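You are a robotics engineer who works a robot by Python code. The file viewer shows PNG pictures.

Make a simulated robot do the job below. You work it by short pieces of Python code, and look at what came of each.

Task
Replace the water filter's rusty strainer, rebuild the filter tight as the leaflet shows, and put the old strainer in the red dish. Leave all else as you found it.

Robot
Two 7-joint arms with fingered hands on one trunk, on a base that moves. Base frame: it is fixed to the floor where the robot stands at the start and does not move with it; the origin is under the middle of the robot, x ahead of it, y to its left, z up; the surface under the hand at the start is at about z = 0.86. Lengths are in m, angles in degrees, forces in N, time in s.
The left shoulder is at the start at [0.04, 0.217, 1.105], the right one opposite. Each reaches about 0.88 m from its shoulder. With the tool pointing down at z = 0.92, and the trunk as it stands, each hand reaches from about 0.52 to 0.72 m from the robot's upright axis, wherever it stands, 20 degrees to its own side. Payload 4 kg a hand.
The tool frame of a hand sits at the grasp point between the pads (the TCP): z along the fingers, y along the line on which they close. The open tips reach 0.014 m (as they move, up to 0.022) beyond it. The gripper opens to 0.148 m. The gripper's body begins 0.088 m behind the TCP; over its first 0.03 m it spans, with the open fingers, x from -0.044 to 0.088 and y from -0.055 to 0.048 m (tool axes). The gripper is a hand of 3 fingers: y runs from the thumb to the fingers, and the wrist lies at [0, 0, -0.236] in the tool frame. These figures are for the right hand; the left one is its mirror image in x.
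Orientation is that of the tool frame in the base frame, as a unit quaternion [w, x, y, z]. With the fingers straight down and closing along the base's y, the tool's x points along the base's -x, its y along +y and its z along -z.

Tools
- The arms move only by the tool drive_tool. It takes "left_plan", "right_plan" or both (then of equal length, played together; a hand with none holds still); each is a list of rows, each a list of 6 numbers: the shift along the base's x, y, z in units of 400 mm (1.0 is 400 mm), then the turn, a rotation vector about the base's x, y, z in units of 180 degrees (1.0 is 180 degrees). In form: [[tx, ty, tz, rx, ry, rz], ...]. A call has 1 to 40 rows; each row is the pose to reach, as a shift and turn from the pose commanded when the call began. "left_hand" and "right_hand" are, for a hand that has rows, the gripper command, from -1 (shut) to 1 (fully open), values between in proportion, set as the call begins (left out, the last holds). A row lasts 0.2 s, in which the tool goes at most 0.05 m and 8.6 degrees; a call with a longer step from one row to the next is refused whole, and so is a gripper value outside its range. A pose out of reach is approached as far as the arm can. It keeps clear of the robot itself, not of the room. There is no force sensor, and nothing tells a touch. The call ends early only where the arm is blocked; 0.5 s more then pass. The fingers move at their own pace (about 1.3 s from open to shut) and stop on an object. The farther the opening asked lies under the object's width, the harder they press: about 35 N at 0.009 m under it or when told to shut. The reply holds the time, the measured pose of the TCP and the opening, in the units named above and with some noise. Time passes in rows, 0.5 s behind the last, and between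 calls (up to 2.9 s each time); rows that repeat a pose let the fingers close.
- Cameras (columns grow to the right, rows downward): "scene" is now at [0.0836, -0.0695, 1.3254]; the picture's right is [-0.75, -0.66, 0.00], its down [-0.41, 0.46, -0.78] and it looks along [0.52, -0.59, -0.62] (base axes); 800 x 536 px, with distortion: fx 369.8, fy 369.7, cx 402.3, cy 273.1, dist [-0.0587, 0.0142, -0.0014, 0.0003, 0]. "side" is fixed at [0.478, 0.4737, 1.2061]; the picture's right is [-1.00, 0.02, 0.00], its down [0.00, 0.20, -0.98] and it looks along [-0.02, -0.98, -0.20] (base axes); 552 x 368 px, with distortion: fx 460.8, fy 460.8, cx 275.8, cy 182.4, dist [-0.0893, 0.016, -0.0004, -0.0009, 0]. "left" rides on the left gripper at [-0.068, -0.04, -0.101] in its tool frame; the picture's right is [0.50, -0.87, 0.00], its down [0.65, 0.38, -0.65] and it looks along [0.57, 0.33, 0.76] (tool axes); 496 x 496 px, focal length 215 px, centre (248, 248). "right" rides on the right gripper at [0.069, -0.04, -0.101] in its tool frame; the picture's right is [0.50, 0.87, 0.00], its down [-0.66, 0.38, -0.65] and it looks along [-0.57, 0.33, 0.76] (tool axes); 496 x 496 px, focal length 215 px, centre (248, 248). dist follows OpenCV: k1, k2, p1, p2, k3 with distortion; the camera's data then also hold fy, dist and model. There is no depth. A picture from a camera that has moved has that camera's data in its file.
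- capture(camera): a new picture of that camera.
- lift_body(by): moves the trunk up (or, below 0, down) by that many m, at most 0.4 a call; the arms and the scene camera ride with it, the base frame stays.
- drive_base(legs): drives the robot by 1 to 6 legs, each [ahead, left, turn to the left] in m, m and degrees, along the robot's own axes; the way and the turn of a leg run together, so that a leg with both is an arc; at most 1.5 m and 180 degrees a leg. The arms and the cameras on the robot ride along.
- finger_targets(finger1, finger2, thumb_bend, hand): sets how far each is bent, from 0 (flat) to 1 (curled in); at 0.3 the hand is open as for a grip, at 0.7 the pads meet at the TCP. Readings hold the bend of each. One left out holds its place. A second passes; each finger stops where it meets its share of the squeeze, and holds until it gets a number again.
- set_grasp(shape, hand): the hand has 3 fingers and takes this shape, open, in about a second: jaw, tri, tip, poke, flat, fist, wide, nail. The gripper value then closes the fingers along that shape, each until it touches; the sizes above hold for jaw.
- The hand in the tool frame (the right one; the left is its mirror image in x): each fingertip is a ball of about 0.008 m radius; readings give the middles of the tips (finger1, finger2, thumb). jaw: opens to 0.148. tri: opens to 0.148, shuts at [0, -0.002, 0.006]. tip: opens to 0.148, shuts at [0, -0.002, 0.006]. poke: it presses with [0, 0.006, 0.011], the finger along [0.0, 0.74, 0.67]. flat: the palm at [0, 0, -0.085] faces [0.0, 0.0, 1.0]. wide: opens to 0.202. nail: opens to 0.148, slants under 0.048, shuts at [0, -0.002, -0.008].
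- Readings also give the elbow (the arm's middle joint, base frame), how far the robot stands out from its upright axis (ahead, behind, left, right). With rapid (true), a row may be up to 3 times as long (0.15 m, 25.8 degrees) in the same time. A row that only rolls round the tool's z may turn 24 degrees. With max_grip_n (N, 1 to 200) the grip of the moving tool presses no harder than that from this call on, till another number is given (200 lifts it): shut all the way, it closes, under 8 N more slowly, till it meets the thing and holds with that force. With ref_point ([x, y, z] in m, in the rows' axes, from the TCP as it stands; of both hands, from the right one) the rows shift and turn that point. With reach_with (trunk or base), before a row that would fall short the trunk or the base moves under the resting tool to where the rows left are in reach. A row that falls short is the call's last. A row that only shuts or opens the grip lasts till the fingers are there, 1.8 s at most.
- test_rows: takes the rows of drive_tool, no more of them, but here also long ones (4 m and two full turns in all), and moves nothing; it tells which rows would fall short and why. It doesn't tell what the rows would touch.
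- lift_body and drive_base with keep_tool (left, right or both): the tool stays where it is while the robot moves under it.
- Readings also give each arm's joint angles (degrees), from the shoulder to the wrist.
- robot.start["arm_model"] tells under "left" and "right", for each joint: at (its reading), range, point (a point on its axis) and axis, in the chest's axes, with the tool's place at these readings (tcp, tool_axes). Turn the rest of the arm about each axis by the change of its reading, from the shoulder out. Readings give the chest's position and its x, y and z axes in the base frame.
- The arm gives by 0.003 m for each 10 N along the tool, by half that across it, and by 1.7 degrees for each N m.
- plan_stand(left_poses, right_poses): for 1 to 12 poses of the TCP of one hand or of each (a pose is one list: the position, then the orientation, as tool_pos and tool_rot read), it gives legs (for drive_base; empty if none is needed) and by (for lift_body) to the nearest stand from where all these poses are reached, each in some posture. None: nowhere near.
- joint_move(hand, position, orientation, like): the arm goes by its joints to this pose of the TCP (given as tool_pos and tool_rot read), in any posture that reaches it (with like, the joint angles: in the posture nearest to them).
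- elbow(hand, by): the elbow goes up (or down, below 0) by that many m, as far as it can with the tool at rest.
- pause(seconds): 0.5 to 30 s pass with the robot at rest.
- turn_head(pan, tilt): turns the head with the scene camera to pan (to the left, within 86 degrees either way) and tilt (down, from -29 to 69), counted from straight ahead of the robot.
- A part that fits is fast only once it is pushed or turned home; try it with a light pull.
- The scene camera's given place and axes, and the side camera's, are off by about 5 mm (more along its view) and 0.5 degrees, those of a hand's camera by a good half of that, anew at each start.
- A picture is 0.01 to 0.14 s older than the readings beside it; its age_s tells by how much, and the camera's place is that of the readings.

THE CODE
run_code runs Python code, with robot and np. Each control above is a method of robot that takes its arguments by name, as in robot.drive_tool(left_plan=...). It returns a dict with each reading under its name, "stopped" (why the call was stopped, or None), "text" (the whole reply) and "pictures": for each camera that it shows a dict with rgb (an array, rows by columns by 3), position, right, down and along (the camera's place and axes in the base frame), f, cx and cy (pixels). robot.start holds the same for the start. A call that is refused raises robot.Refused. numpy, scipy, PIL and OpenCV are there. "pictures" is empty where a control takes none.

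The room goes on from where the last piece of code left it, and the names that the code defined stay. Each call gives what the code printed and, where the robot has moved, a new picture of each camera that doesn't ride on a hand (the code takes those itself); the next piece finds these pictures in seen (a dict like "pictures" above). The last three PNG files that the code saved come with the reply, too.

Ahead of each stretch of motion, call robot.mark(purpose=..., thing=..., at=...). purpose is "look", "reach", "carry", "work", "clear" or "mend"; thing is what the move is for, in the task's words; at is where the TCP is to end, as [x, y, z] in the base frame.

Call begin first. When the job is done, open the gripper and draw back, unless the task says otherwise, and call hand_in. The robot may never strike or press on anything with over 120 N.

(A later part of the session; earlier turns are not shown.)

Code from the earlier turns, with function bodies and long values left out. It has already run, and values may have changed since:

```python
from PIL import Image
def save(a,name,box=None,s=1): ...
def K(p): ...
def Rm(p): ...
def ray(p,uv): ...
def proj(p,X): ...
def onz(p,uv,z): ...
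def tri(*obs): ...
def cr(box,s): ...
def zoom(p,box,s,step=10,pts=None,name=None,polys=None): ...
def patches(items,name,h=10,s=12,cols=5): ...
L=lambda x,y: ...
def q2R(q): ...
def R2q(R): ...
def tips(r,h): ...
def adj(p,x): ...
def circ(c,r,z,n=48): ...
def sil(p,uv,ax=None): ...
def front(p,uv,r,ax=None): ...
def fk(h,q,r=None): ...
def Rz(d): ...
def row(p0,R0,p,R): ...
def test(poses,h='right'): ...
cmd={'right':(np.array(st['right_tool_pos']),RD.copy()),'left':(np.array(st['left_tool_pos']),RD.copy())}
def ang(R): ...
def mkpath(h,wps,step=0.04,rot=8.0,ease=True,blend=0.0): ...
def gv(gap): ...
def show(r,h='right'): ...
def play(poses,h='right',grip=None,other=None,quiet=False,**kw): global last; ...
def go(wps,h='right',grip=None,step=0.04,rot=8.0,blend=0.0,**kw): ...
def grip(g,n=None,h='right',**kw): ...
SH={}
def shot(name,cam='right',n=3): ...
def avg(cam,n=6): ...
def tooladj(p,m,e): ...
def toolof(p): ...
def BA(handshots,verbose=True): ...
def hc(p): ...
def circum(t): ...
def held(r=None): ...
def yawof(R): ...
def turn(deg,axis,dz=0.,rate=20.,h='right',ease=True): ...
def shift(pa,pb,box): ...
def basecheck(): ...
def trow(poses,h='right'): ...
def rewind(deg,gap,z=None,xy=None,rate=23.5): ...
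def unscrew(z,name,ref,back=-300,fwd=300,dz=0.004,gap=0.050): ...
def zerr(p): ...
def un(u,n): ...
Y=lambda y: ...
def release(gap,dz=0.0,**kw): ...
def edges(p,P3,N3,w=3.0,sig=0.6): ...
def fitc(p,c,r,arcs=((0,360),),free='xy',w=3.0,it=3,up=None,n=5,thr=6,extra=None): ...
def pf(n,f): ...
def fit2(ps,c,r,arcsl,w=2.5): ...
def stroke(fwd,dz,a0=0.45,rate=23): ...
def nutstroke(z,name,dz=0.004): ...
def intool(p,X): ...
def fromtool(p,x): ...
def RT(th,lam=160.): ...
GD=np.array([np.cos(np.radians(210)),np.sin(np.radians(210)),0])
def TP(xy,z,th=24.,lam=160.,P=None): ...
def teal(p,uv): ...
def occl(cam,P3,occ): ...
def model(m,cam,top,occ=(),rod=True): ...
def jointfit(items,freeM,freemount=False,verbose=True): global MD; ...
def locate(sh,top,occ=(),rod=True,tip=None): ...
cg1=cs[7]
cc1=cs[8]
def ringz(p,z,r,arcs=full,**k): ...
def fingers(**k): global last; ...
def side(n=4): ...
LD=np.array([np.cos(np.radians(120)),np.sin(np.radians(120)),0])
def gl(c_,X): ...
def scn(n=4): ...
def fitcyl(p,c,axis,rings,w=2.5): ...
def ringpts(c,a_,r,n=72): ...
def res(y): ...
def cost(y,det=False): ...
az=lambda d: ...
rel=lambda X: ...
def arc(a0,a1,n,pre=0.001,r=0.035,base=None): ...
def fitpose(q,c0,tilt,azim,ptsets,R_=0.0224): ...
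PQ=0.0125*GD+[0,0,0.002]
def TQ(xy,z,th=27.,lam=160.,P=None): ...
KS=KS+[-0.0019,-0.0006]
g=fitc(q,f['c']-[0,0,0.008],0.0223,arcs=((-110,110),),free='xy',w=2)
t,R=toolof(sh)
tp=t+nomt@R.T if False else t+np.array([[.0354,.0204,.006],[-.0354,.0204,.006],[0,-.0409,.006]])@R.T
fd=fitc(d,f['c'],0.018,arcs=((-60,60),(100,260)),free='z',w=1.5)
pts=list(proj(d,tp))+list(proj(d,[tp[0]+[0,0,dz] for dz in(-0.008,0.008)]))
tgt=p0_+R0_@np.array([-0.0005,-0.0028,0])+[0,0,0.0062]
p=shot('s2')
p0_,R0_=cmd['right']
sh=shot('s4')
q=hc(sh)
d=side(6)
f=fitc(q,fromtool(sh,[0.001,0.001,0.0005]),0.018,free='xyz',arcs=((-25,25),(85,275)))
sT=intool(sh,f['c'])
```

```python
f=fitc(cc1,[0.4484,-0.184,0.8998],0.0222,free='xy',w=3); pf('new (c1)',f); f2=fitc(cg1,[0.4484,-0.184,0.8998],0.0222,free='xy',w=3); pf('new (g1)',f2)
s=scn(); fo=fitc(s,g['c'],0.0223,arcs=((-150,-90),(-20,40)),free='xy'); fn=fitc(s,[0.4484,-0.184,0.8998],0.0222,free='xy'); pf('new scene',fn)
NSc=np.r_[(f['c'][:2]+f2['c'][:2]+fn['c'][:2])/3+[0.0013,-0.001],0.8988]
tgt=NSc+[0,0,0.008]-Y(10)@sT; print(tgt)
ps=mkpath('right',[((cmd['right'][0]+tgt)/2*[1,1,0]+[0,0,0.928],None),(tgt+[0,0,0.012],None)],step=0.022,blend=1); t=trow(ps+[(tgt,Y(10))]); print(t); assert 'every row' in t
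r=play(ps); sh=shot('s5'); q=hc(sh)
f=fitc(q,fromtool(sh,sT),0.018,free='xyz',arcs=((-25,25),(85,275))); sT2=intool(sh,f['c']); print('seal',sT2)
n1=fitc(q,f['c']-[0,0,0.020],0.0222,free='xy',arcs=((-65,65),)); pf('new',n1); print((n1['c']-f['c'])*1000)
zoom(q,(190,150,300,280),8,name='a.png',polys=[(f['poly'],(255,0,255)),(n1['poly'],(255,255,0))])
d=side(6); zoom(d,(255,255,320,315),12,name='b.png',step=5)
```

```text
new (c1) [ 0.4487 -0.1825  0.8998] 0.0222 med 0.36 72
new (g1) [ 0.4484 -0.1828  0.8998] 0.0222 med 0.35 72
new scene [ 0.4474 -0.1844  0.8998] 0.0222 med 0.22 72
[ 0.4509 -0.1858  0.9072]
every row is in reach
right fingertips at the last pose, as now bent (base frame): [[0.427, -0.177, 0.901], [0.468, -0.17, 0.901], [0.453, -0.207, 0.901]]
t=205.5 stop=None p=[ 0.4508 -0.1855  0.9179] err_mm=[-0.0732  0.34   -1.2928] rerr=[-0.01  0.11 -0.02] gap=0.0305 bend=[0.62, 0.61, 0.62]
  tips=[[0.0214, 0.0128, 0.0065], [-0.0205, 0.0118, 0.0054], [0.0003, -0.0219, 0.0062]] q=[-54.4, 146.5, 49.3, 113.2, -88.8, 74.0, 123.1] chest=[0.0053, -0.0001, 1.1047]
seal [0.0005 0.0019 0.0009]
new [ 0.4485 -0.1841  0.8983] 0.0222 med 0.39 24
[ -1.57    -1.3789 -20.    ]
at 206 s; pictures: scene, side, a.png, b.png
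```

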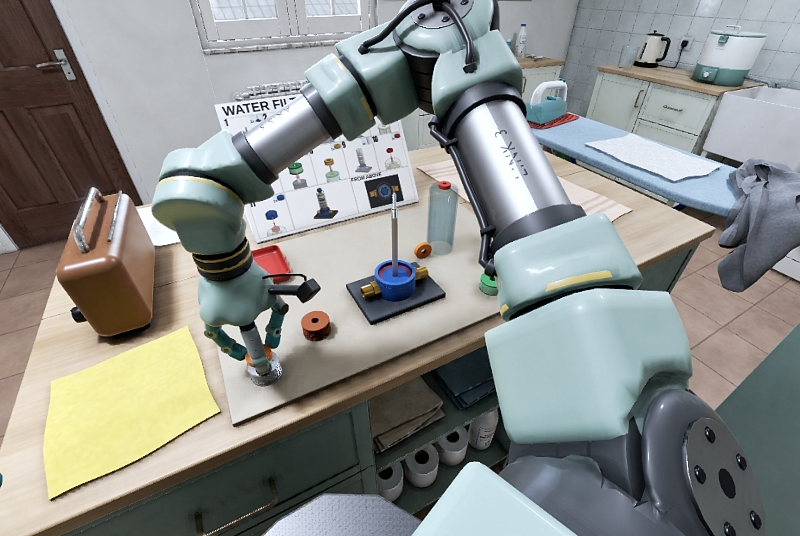

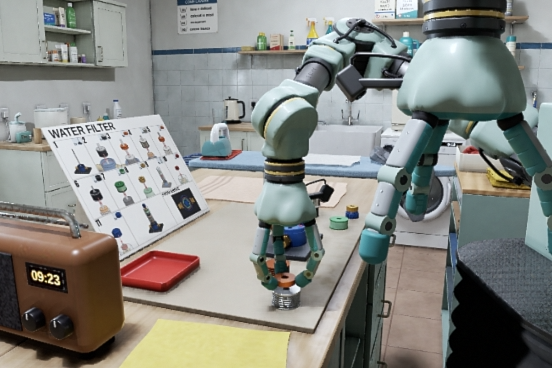

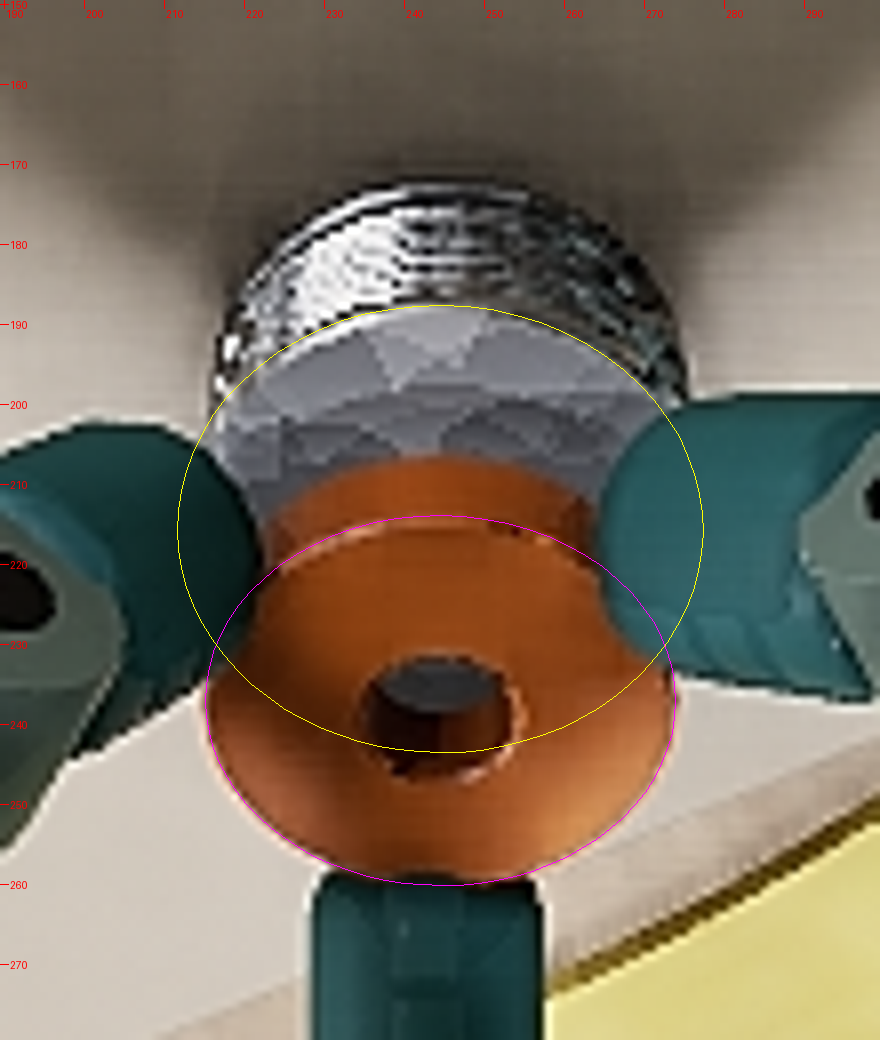

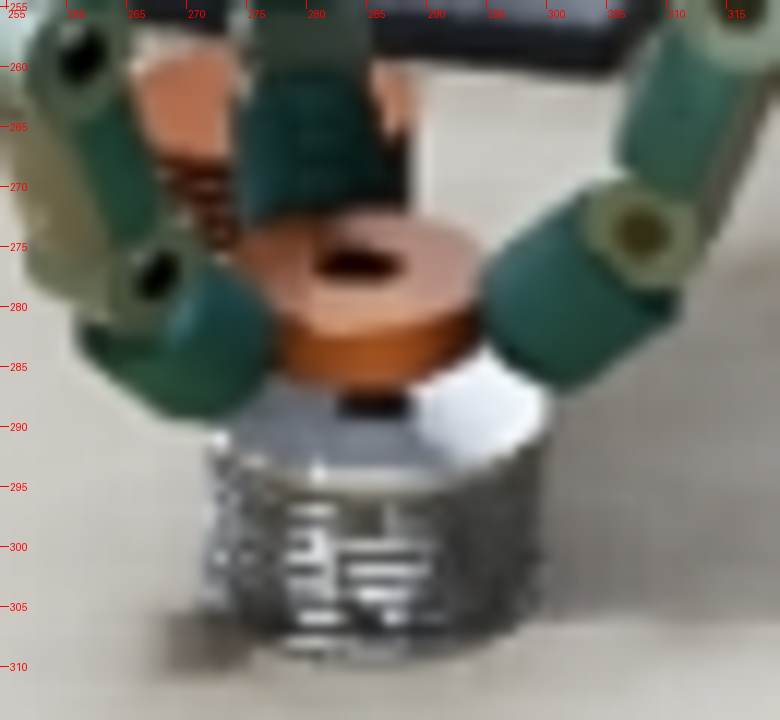

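```python
pS=scn(); pD=side(); pH=shot('s6')
save(pS['rgb'],'a_scene.png',s=2); save(pD['rgb'],'a_side.png',s=2); save(pH['rgb'],'a_hand.png',s=2)
```

```text
at 206 s; pictures: a_scene.png, a_side.png, a_hand.png
```

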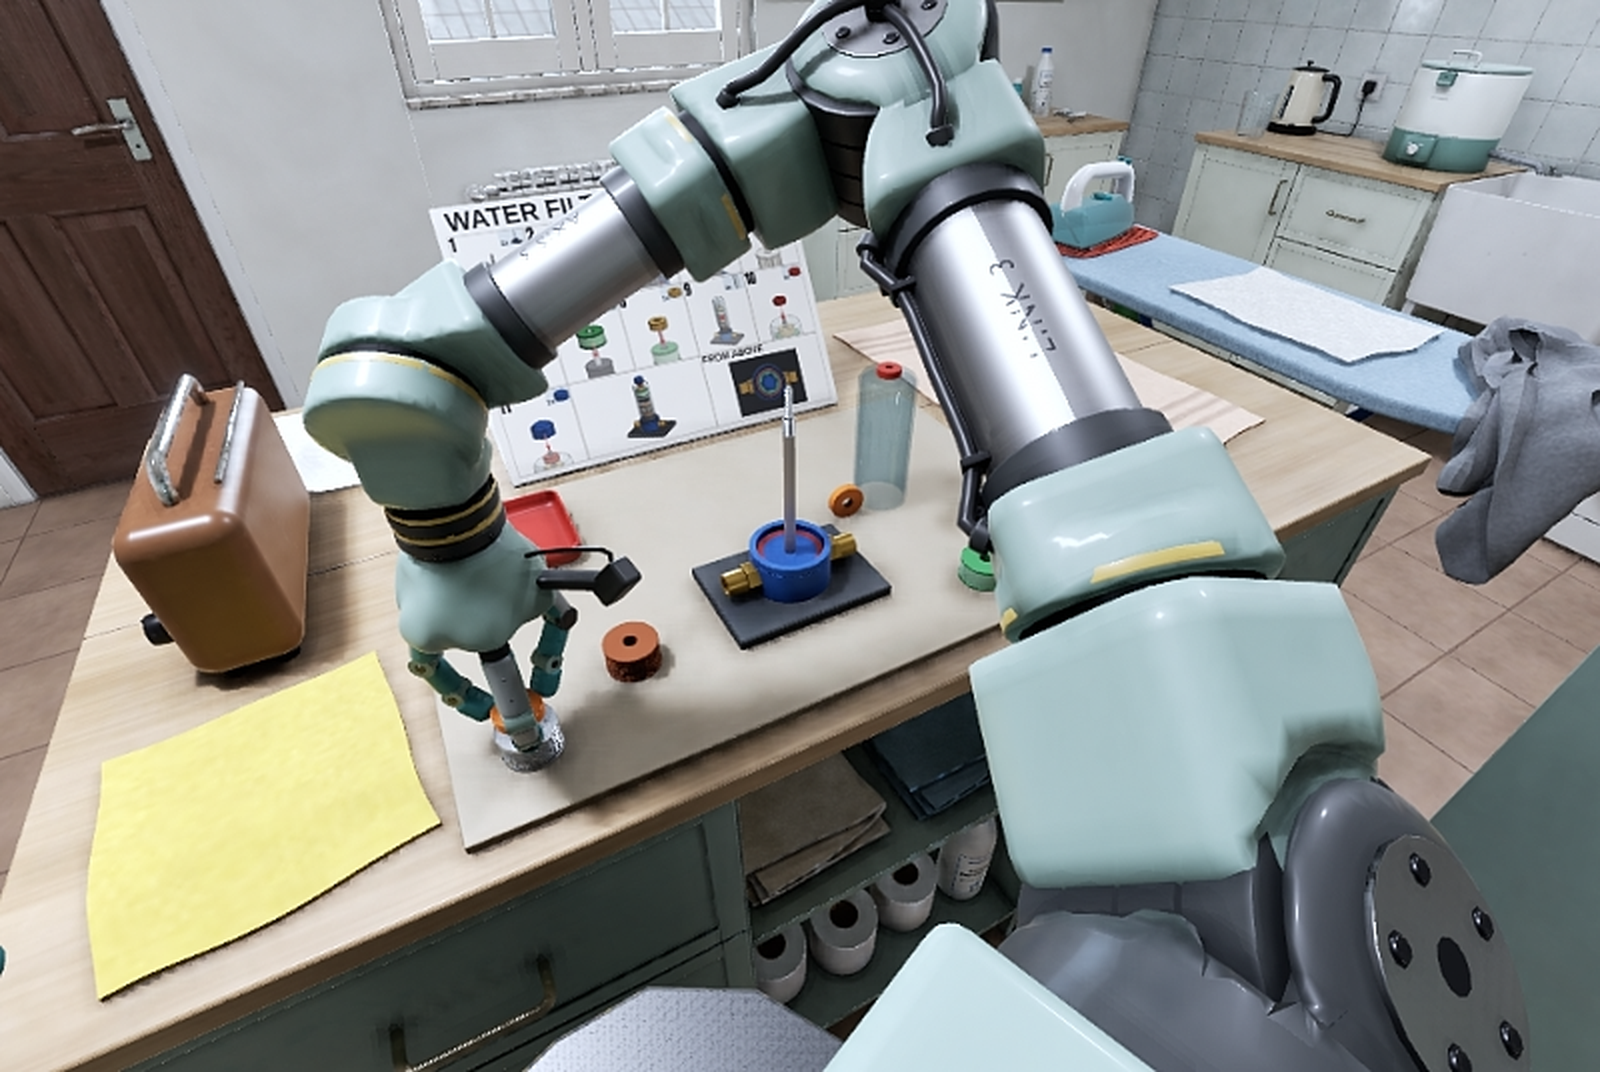

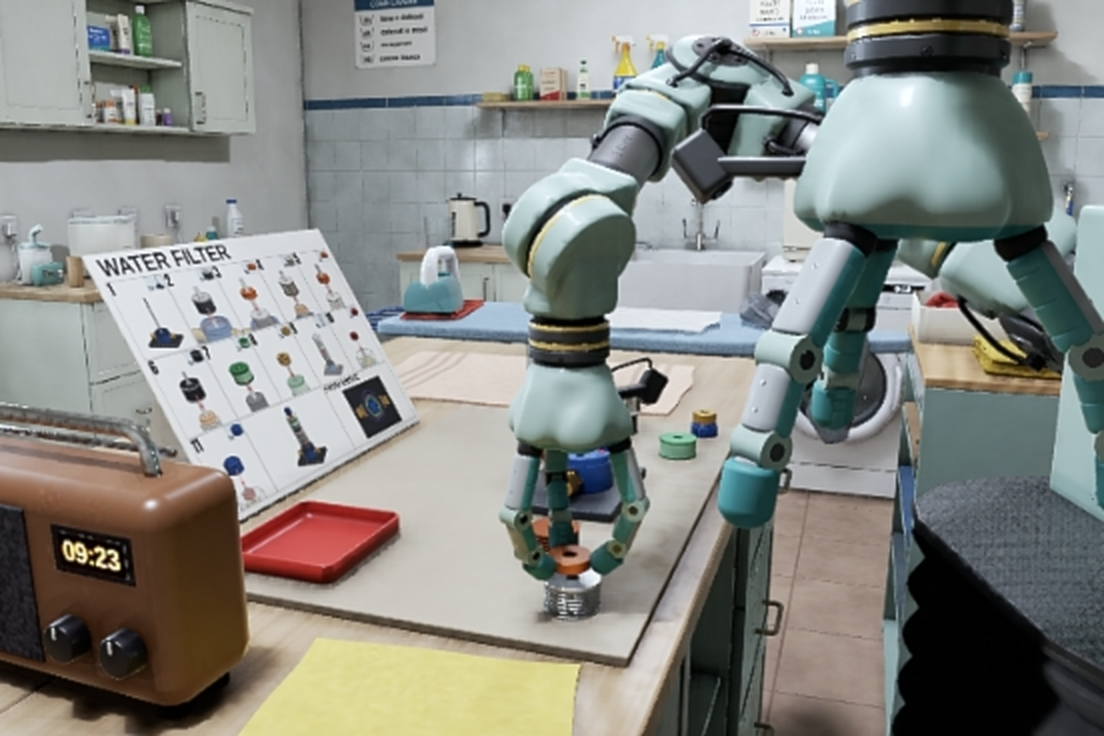

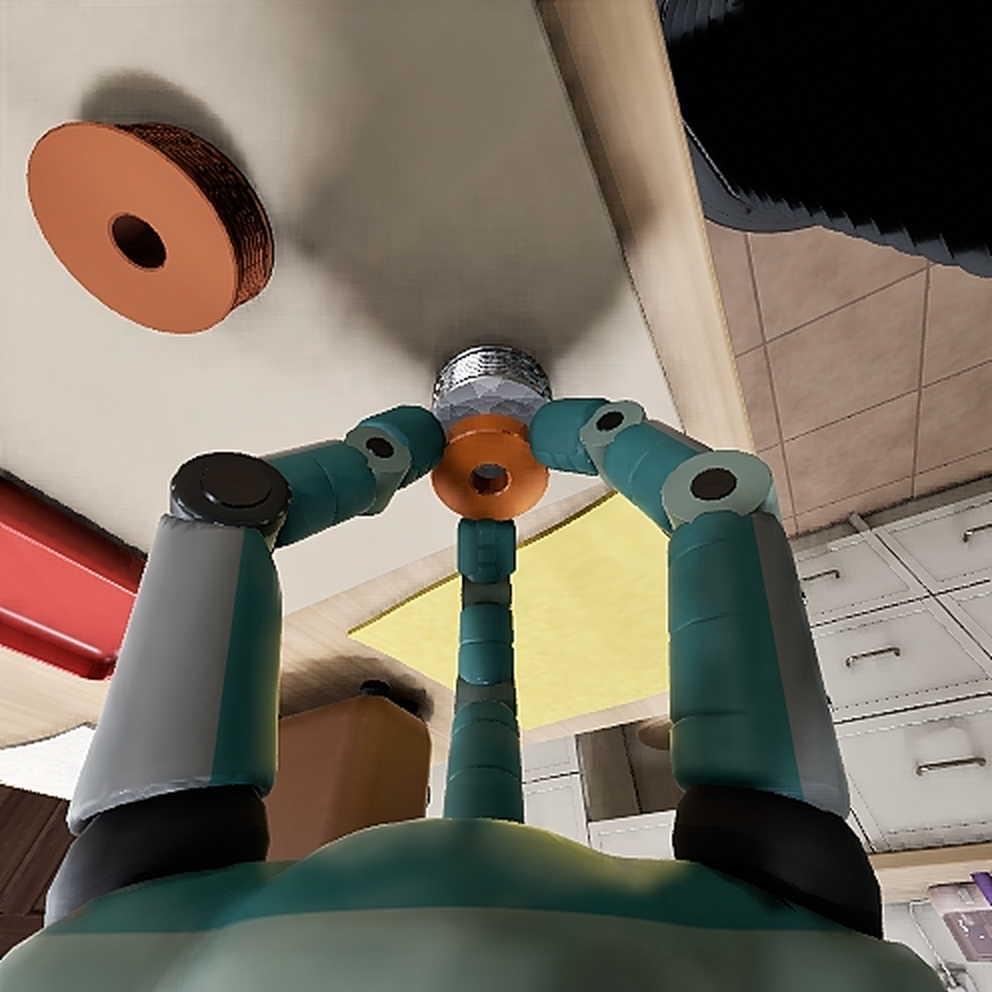

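```python
tgt=np.array([0.4509-0.0017,-0.1858-0.0010,0.9082])
robot.mark(purpose='carry',thing='seal',at=tgt.tolist())
r=go([(tgt,Y(10))],step=0.008)
pH=shot('s7'); pD=side(); pS=scn()
zoom(pH,(200,160,292,270),9,name='a_hand.png'); zoom(pD,(260,255,312,315),16,name='a_side.png'); zoom(pS,(235,335,295,395),14,name='a_scene.png')
```

```text
t=206.4 stop=None p=[ 0.4493 -0.186   0.9106] err_mm=[0.1 0.8 2.4] rerr=[ 0.23  0.02 -0.02] gap=0.0307 bend=[0.62, 0.62, 0.62]
  tips=[[0.0197, 0.0118, 0.0063], [-0.0214, 0.0108, 0.0054], [0.0003, -0.0219, 0.0062]] q=[-55.1, 146.3, 48.8, 114.0, -89.7, 72.7, 124.5] chest=[0.0051, 0.0001, 1.1048]
at 206 s; pictures: scene, side, a_hand.png, a_side.png, a_scene.png
```

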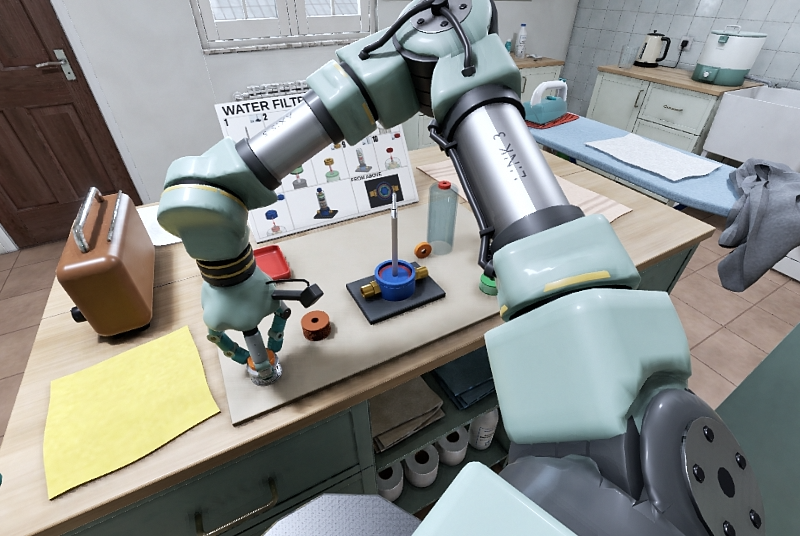

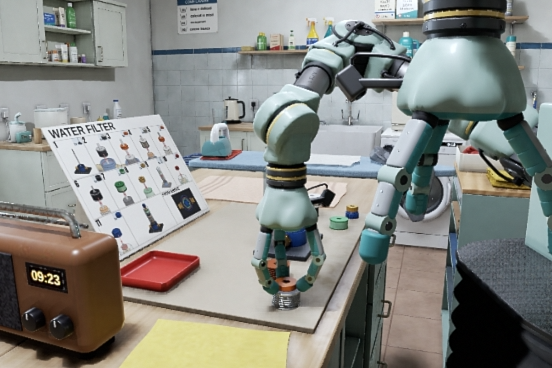

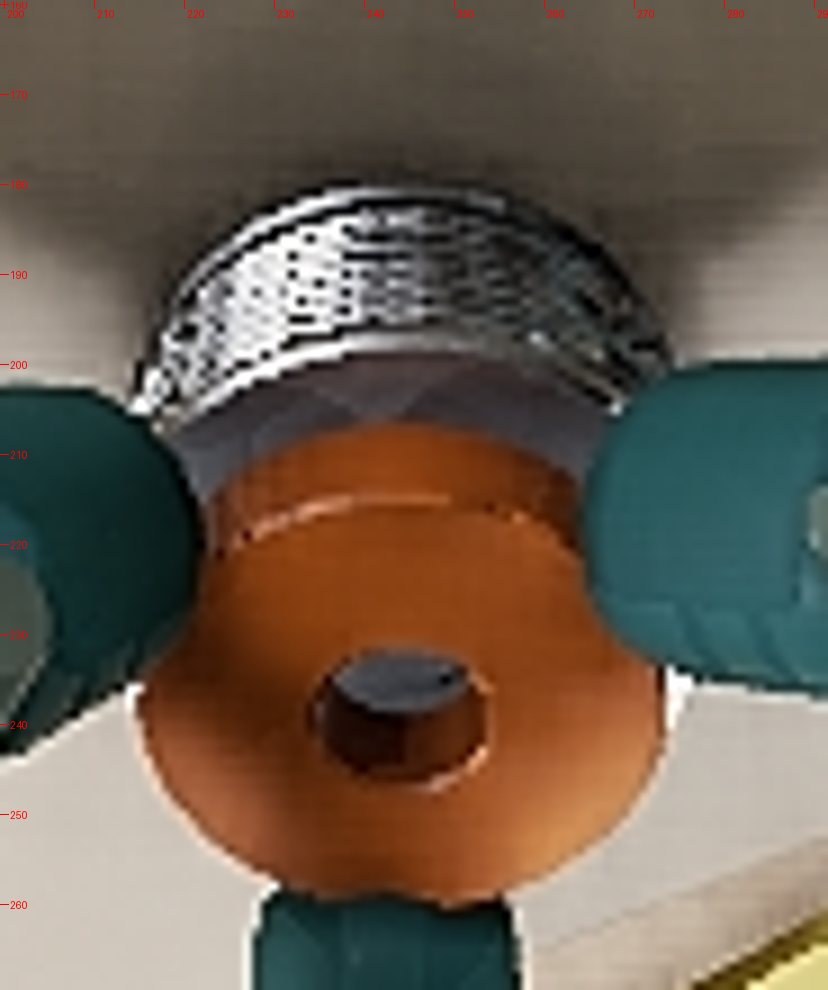

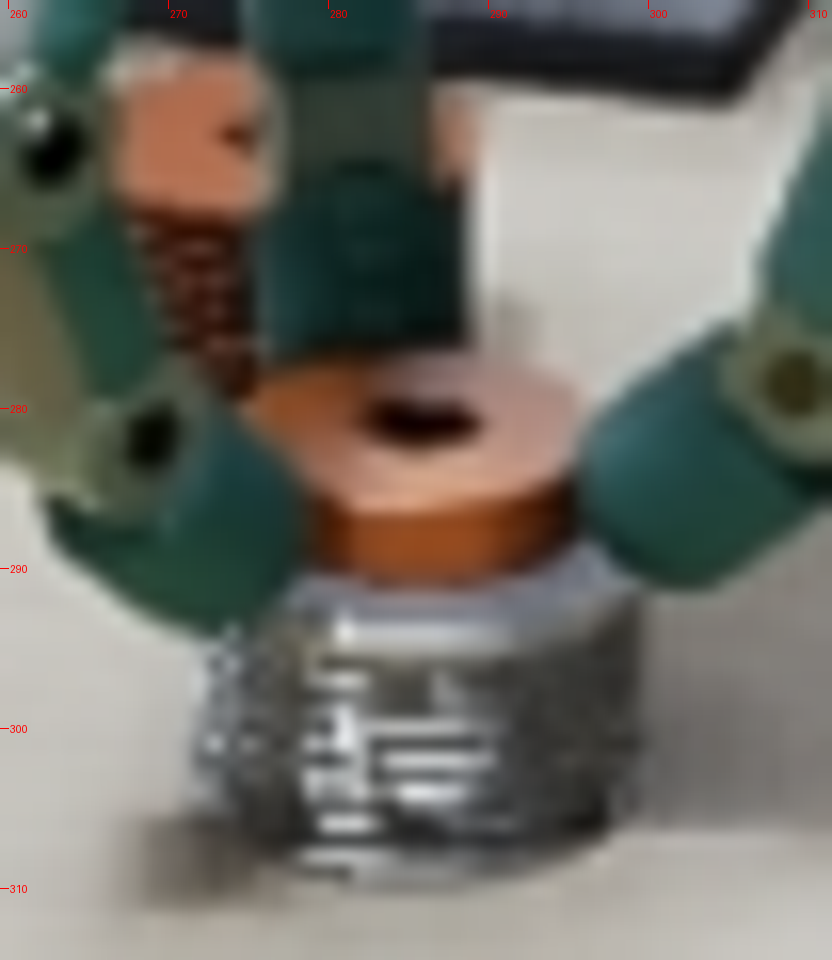

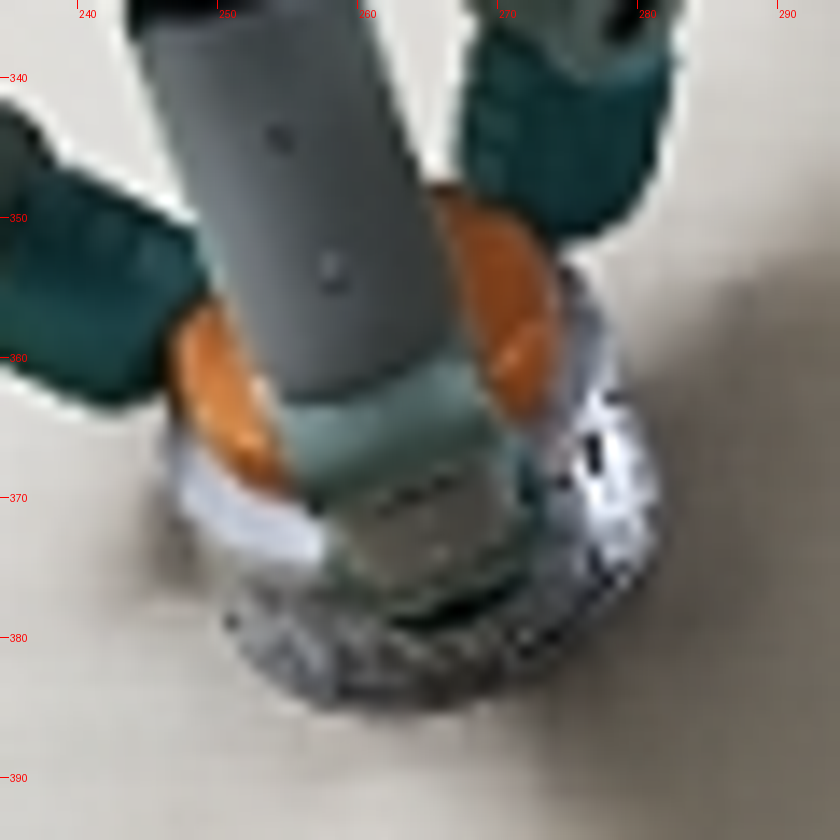

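```python
print('zerr',zerr(SH['s7']), zerr(SH['s6']))
q=hc(SH['s7']); t_,R_=toolof(SH['s7'])
cs=t_+R_@np.array([0.0005,0.0019,0.0009])
f1=fitc(q,cs,0.018,arcs=((-40,40),(100,150),(210,260)),free='xyz',w=2.5)
f1h=fitc(q,cs,0.006,arcs=((0,360),),free='xy',w=2.0,n=10)
print('seal top',intool(SH['s7'],f1['c'])*1000,f1['med'],f1['n'],'hole',intool(SH['s7'],f1h['c'])*1000)
for dz in (0.008,0.010,0.012):
    f2=fitc(q,f1['c']-[0,0,dz+0.026],0.0222,arcs=((-65,65),),free='xy',w=3)
    print(dz,'bottom rim',(f2['c']-f1['c'])*1000,f2['med'],f2['n'])
f2=fitc(q,f1['c']-[0,0,0.01+0.026],0.0222,arcs=((-65,65),),free='xyz',w=3); print((f2['c']-f1['c'])*1000,f2['med'])
print(f1['c'],t_)
pl=[(f1['poly'],(0,255,0)),(f1h['poly'],(0,255,0)),(f2['poly'],(255,0,255)),(proj(q,circ(f2['c'],0.0222,f2['c'][2]+0.026)),(255,255,0)),(proj(q,circ(f2['c'],0.006,f2['c'][2]+0.026)),(255,255,0)),(proj(q,circ(f1['c'],0.018,f1['c'][2]-0.008)),(0,255,255)),(proj(q,circ(f1['c'],0.006,f1['c'][2]-0.008)),(0,255,255))]
zoom(q,(200,170,292,270),10,name='a_hand.png',polys=pl)
```

```text
zerr 3.1561947182282557 6.726690501929755
seal top [-1.1423  2.7006  2.4045] 0.1770614788410862 36 hole [0.1875 1.591  0.8996]
0.008 bottom rim [ -0.3994   0.0917 -34.    ] 0.26258898133320263 26
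0.01 bottom rim [  0.216    0.7012 -36.    ] 0.22620113993621133 26
0.012 bottom rim [  0.8336   1.293  -38.    ] 0.24706313180052925 26
[ -0.6603  -0.037  -33.3258] 0.24426521502540632
[ 0.4494 -0.1811  0.9097] [ 0.4487 -0.1839  0.9121]
at 206 s; pictures: a_hand.png
```

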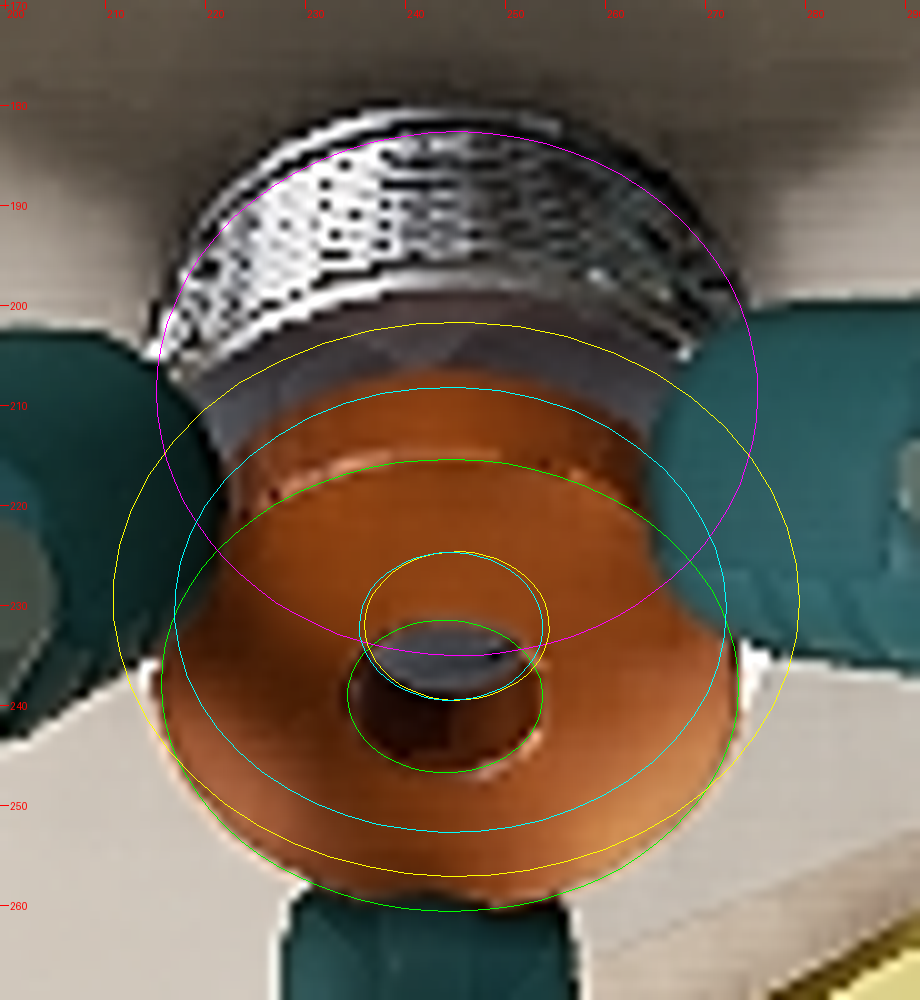

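```python
f1=fitc(q,cs,0.0178,arcs=((-40,40),(100,150),(210,260)),free='xy',w=2.0)
print('seal',intool(SH['s7'],f1['c'])*1000,f1['med'],'hole',intool(SH['s7'],f1h['c'])*1000)
cS=(f1['c']+f1h['c'])/2
for dz in (0.0105,0.0118,0.013):
    f2=fitc(q,cS-[0,0,dz+0.026],0.0222,arcs=((-65,65),),free='xy',w=1.5)
    f3=fitc(q,cS-[0,0,dz],0.0222,arcs=((-40,40),),free='xy',w=1.5)
    print(dz,'bottom rim',(f2['c']-cS)*1000,f2['med'],f2['n'],'top rim',(f3['c']-cS)*1000,f3['med'])
c0=cS-[0,0,0.0118]
pl=[(proj(q,circ(cS,0.0178,cS[2])),(0,255,0)),(proj(q,circ(cS,0.006,cS[2])),(0,255,0)),(proj(q,circ(cS,0.0178,cS[2]-0.008)),(0,255,255)),(proj(q,circ(cS,0.006,cS[2]-0.008)),(0,255,255)),
(proj(q,circ(c0,0.0222,c0[2])),(255,255,0)),(proj(q,circ(c0,0.006,c0[2])),(255,255,0)),(proj(q,circ(c0,0.0222,c0[2]-0.026)),(255,0,255))]
zoom(q,(200,170,292,270),10,name='a_hand.png',polys=pl)
cT=np.array([0.4485,-0.1835,0.8998])
pl=[(proj(pD,circ(cT,0.0222,cT[2])),(255,255,0)),(proj(pD,circ(cT,0.0222,cT[2]-0.026)),(255,0,255)),(proj(pD,circ(cT,0.0178,cT[2]+0.0118)),(0,255,0)),(proj(pD,circ(cT,0.006,cT[2]+0.0118)),(0,255,0)),(proj(pD,circ(cT,0.0178,cT[2]+0.0038)),(0,255,255))]
zoom(pD,(260,265,312,315),18,name='a_side.png',polys=pl)
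```

```text
seal [-0.1058  2.131   0.9015] 0.16674194187648944 hole [0.1875 1.591  0.8996]
0.0105 bottom rim [  0.8083  -0.4299 -36.5   ] 0.362643568125827 26 top rim [ -0.7783   0.2987 -10.5   ] 0.18919351932508807
0.0118 bottom rim [ -0.4661   0.5188 -37.8   ] 0.2612659884478239 26 top rim [ -0.559    0.9271 -11.8   ] 0.3517807244645176
0.013 bottom rim [ -0.111    0.9099 -39.    ] 0.344632065514652 26 top rim [  0.1164   1.1794 -13.    ] 0.27138853580488165
at 206 s; pictures: a_hand.png, a_side.png
```

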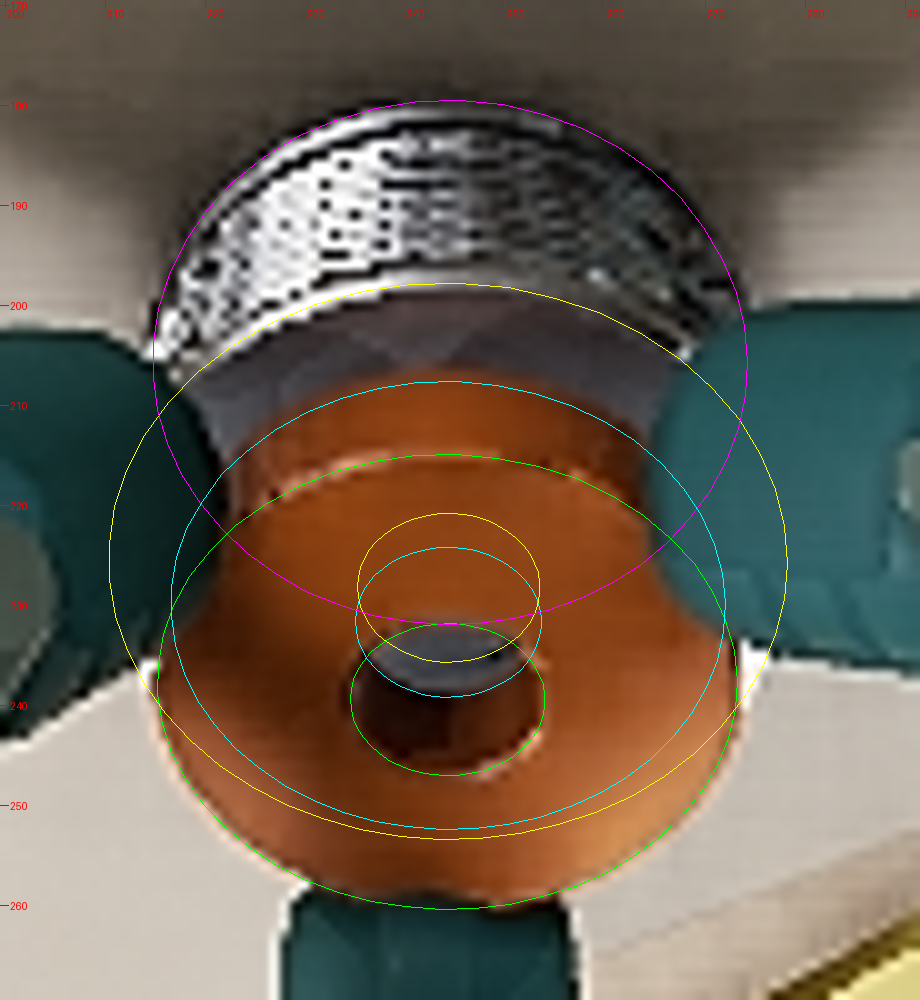

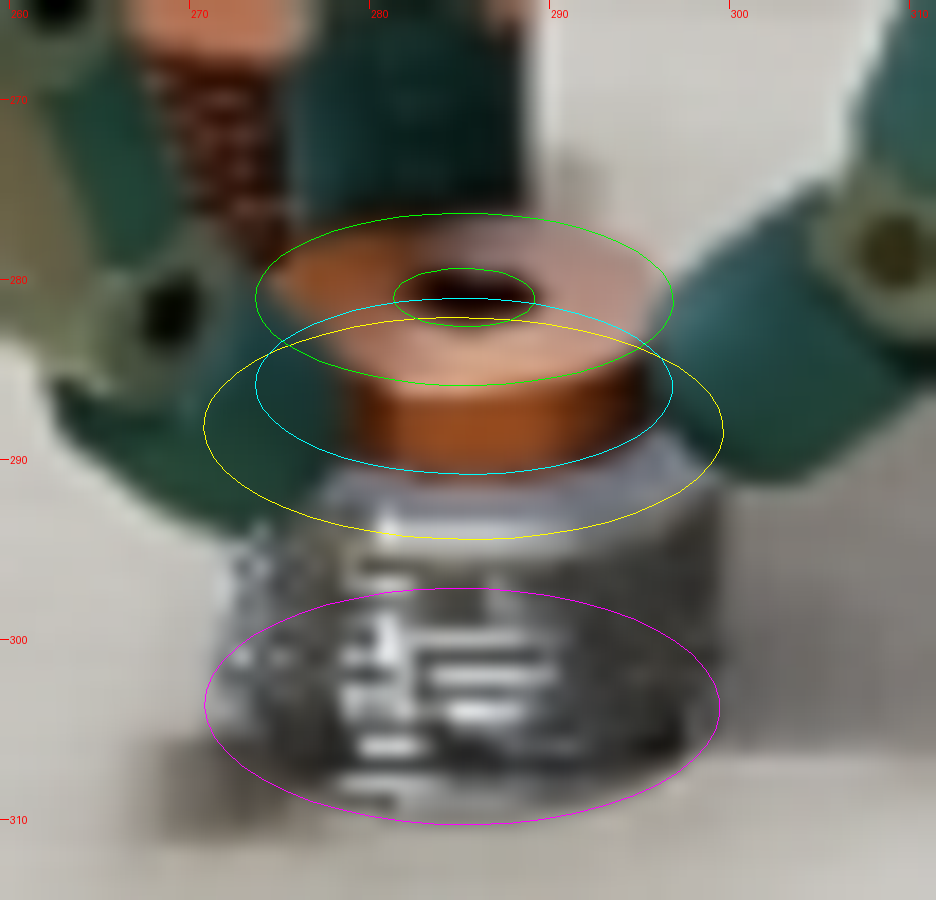

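```python
for k_ in ['o1','o2','o3','o4','o5','o6','o7','o8','o9','o10']:
    s_=SH[k_]; p_,R_=s_['cmd']; th=np.degrees(np.arccos(-R_[2,2]))
    print(k_,'t',s_['r']['t'],'cmd',p_,'th',round(th,1),'pinch',p_+R_@PQ,'bend',s_['r']['right_bend'],'tips',s_['r']['right_fingertips'])
ims=[Image.fromarray(SH[k_]['rgb']).crop((130,120,370,360)).resize((480,480),Image.LANCZOS) for k_ in ['o3','o4','o5','o6','o7','o8','o9','o10']]
o=Image.new('RGB',(480*4,960))
for i,im in enumerate(ims): o.paste(im,((i%4)*480,(i//4)*480))
o.save('a_old.png')
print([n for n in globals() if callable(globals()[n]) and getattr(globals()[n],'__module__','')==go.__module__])
```

```text
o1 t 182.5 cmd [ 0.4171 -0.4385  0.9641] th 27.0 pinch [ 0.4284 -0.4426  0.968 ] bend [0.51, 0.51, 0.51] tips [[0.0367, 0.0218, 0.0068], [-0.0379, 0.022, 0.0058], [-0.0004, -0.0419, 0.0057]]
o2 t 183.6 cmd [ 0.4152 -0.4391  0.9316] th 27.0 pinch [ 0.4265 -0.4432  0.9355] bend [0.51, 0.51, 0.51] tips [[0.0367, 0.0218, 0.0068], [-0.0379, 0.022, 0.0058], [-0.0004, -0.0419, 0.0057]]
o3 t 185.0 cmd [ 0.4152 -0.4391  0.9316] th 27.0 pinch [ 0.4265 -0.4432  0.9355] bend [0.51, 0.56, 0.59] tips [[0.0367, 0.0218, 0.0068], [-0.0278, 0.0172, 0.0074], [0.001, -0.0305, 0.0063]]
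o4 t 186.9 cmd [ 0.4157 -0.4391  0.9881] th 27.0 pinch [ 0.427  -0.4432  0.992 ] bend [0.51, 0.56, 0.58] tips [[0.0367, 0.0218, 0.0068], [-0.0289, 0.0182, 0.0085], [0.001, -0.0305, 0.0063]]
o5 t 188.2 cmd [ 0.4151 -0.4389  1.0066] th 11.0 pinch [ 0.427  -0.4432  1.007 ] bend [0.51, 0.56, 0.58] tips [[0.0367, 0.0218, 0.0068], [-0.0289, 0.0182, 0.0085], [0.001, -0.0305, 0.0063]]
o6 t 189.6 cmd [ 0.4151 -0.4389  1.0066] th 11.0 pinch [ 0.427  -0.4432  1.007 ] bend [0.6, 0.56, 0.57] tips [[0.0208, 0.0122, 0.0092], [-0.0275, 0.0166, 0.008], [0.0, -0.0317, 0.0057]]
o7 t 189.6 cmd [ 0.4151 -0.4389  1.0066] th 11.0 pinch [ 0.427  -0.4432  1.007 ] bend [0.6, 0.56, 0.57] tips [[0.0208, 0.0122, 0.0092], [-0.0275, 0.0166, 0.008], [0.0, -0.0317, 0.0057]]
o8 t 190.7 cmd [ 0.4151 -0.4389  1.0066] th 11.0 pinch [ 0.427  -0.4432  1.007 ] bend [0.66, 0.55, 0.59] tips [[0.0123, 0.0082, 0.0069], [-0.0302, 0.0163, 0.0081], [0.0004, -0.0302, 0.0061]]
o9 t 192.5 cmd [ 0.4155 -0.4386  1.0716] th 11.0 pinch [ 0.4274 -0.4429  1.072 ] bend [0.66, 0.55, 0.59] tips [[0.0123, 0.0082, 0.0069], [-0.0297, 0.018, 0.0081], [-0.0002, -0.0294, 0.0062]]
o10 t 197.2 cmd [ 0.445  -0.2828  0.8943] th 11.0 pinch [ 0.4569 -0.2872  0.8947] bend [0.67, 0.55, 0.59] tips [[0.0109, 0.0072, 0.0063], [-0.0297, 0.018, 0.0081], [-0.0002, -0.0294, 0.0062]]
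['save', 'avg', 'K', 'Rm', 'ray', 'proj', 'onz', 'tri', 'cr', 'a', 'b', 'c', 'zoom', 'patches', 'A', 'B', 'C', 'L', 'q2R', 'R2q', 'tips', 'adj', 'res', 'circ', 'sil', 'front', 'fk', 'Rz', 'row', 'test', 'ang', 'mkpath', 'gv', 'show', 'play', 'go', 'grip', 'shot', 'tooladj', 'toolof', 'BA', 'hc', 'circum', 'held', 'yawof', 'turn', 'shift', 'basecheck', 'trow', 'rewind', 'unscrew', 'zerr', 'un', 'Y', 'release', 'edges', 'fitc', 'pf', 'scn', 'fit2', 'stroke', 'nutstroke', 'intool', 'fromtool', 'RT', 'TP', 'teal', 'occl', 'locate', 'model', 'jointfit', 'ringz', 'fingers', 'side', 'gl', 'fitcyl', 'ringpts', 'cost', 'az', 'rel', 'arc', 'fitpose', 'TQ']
at 206 s; pictures: a_old.png
```

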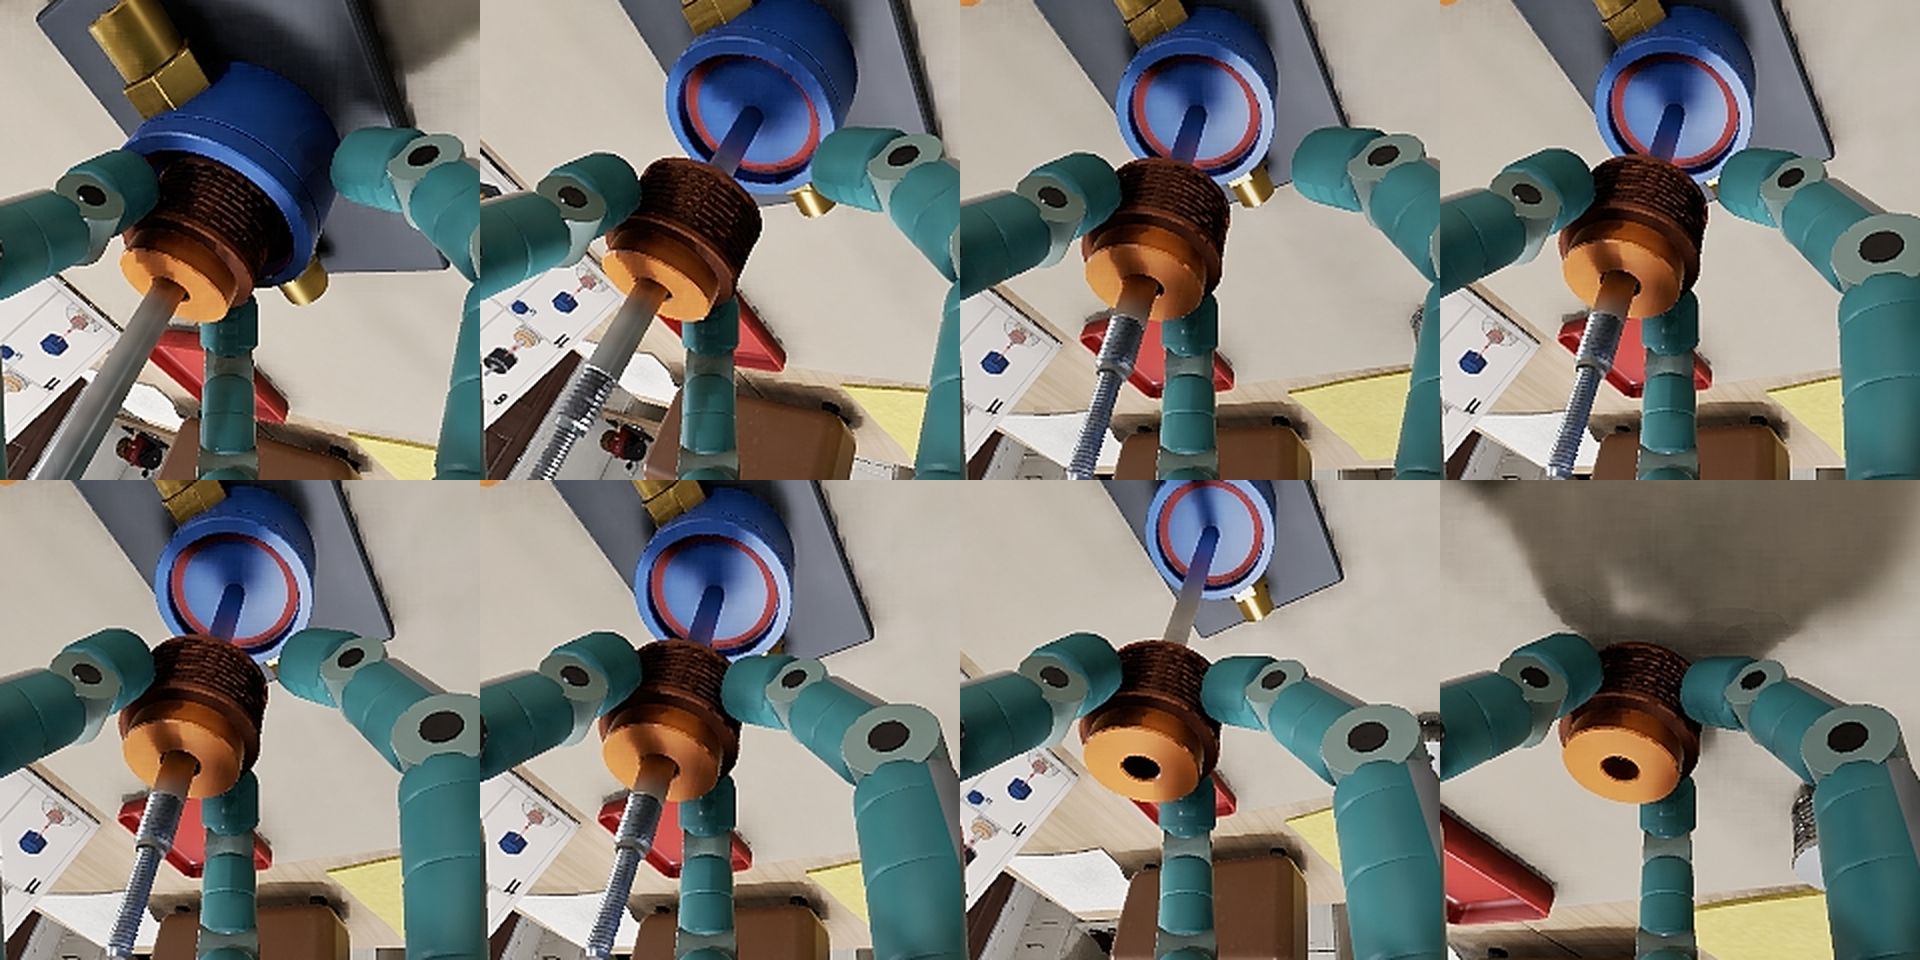

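```python
NS=cmd['right'][0][:2]+ (Y(10)@np.array([0.0001,0.0018,0]))[:2]+np.array([-0.0004,0.0005])
print('new strainer, cmd coords',NS)
PG=0.0145*GD+np.array([0,0,0.002])+0.001*LD
for lam in (160,145,175,130,190):
    ps=mkpath('right',[(cmd['right'][0]+[0,0,0.006],Y(10)),TP(NS,0.8947,11,lam,PG),TP(NS,0.96,11,lam,PG),TP(KS,1.11,11,160,PG)])
    print(lam,len(ps),trow(ps)[:400])
print(robot.start['arm_model']['right'])
```

```text
new strainer, cmd coords [ 0.4484 -0.1845]
160 13 every row is in reach
right fingertips at the last pose, as now bent (base frame): [[0.391, -0.431, 1.099], [0.431, -0.425, 1.106], [0.416, -0.461, 1.106]]
145 14 every row is in reach
right fingertips at the last pose, as now bent (base frame): [[0.391, -0.431, 1.099], [0.431, -0.425, 1.106], [0.416, -0.461, 1.106]]
175 14 every row is in reach
right fingertips at the last pose, as now bent (base frame): [[0.391, -0.431, 1.099], [0.431, -0.425, 1.106], [0.416, -0.461, 1.106]]
130 15 every row is in reach
right fingertips at the last pose, as now bent (base frame): [[0.391, -0.431, 1.099], [0.431, -0.425, 1.106], [0.416, -0.461, 1.106]]
190 15 every row is in reach
right fingertips at the last pose, as now bent (base frame): [[0.391, -0.431, 1.099], [0.431, -0.425, 1.106], [0.416, -0.461, 1.106]]
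{'at': [8.28, 119.31, 17.52, 113.36, -95.74, 124.12, 76.03], 'range': [[-66.0, 170.0], [-23.0, 147.0], [-147.0, 147.0], [2.0, 144.0], [-164.0, 164.0], [-164.0, 164.0], [-172.0, 172.0]], 'point': [[0.0362, -0.144, 0.0013], [0.0362, -0.2142, 0.0014], [0.0283, -0.3096, 0.0547], [0.0371, -0.5278, 0.1909], [0.1222, -0.5073, 0.2246], [0.2844, -0.4164, 0.2576], [0.2848, -0.4165, 0.2026]], 'axis': [[0.0, -1.0, 0.0021], [-0.9891, -0.0003, -0.1475], [-0.0722, -0.871, 0.486], [-0.4204, 0.4685, 0.7771], [0.859, 0.4814, 0.1744], [0.2141, 0.8385, -0.5011], [0.0061, -0.0026, -1.0]], 'slides': [False, False, False, False, False, False, False], 'tcp': [0.2859, -0.417, 0.0219], 'tool_axes': [[-1.0, 0.0023, -0.0061], [0.0023, 1.0, -0.0026], [0.0061, -0.0026, -1.0]]}
at 206 s; pictures: scene, side
```

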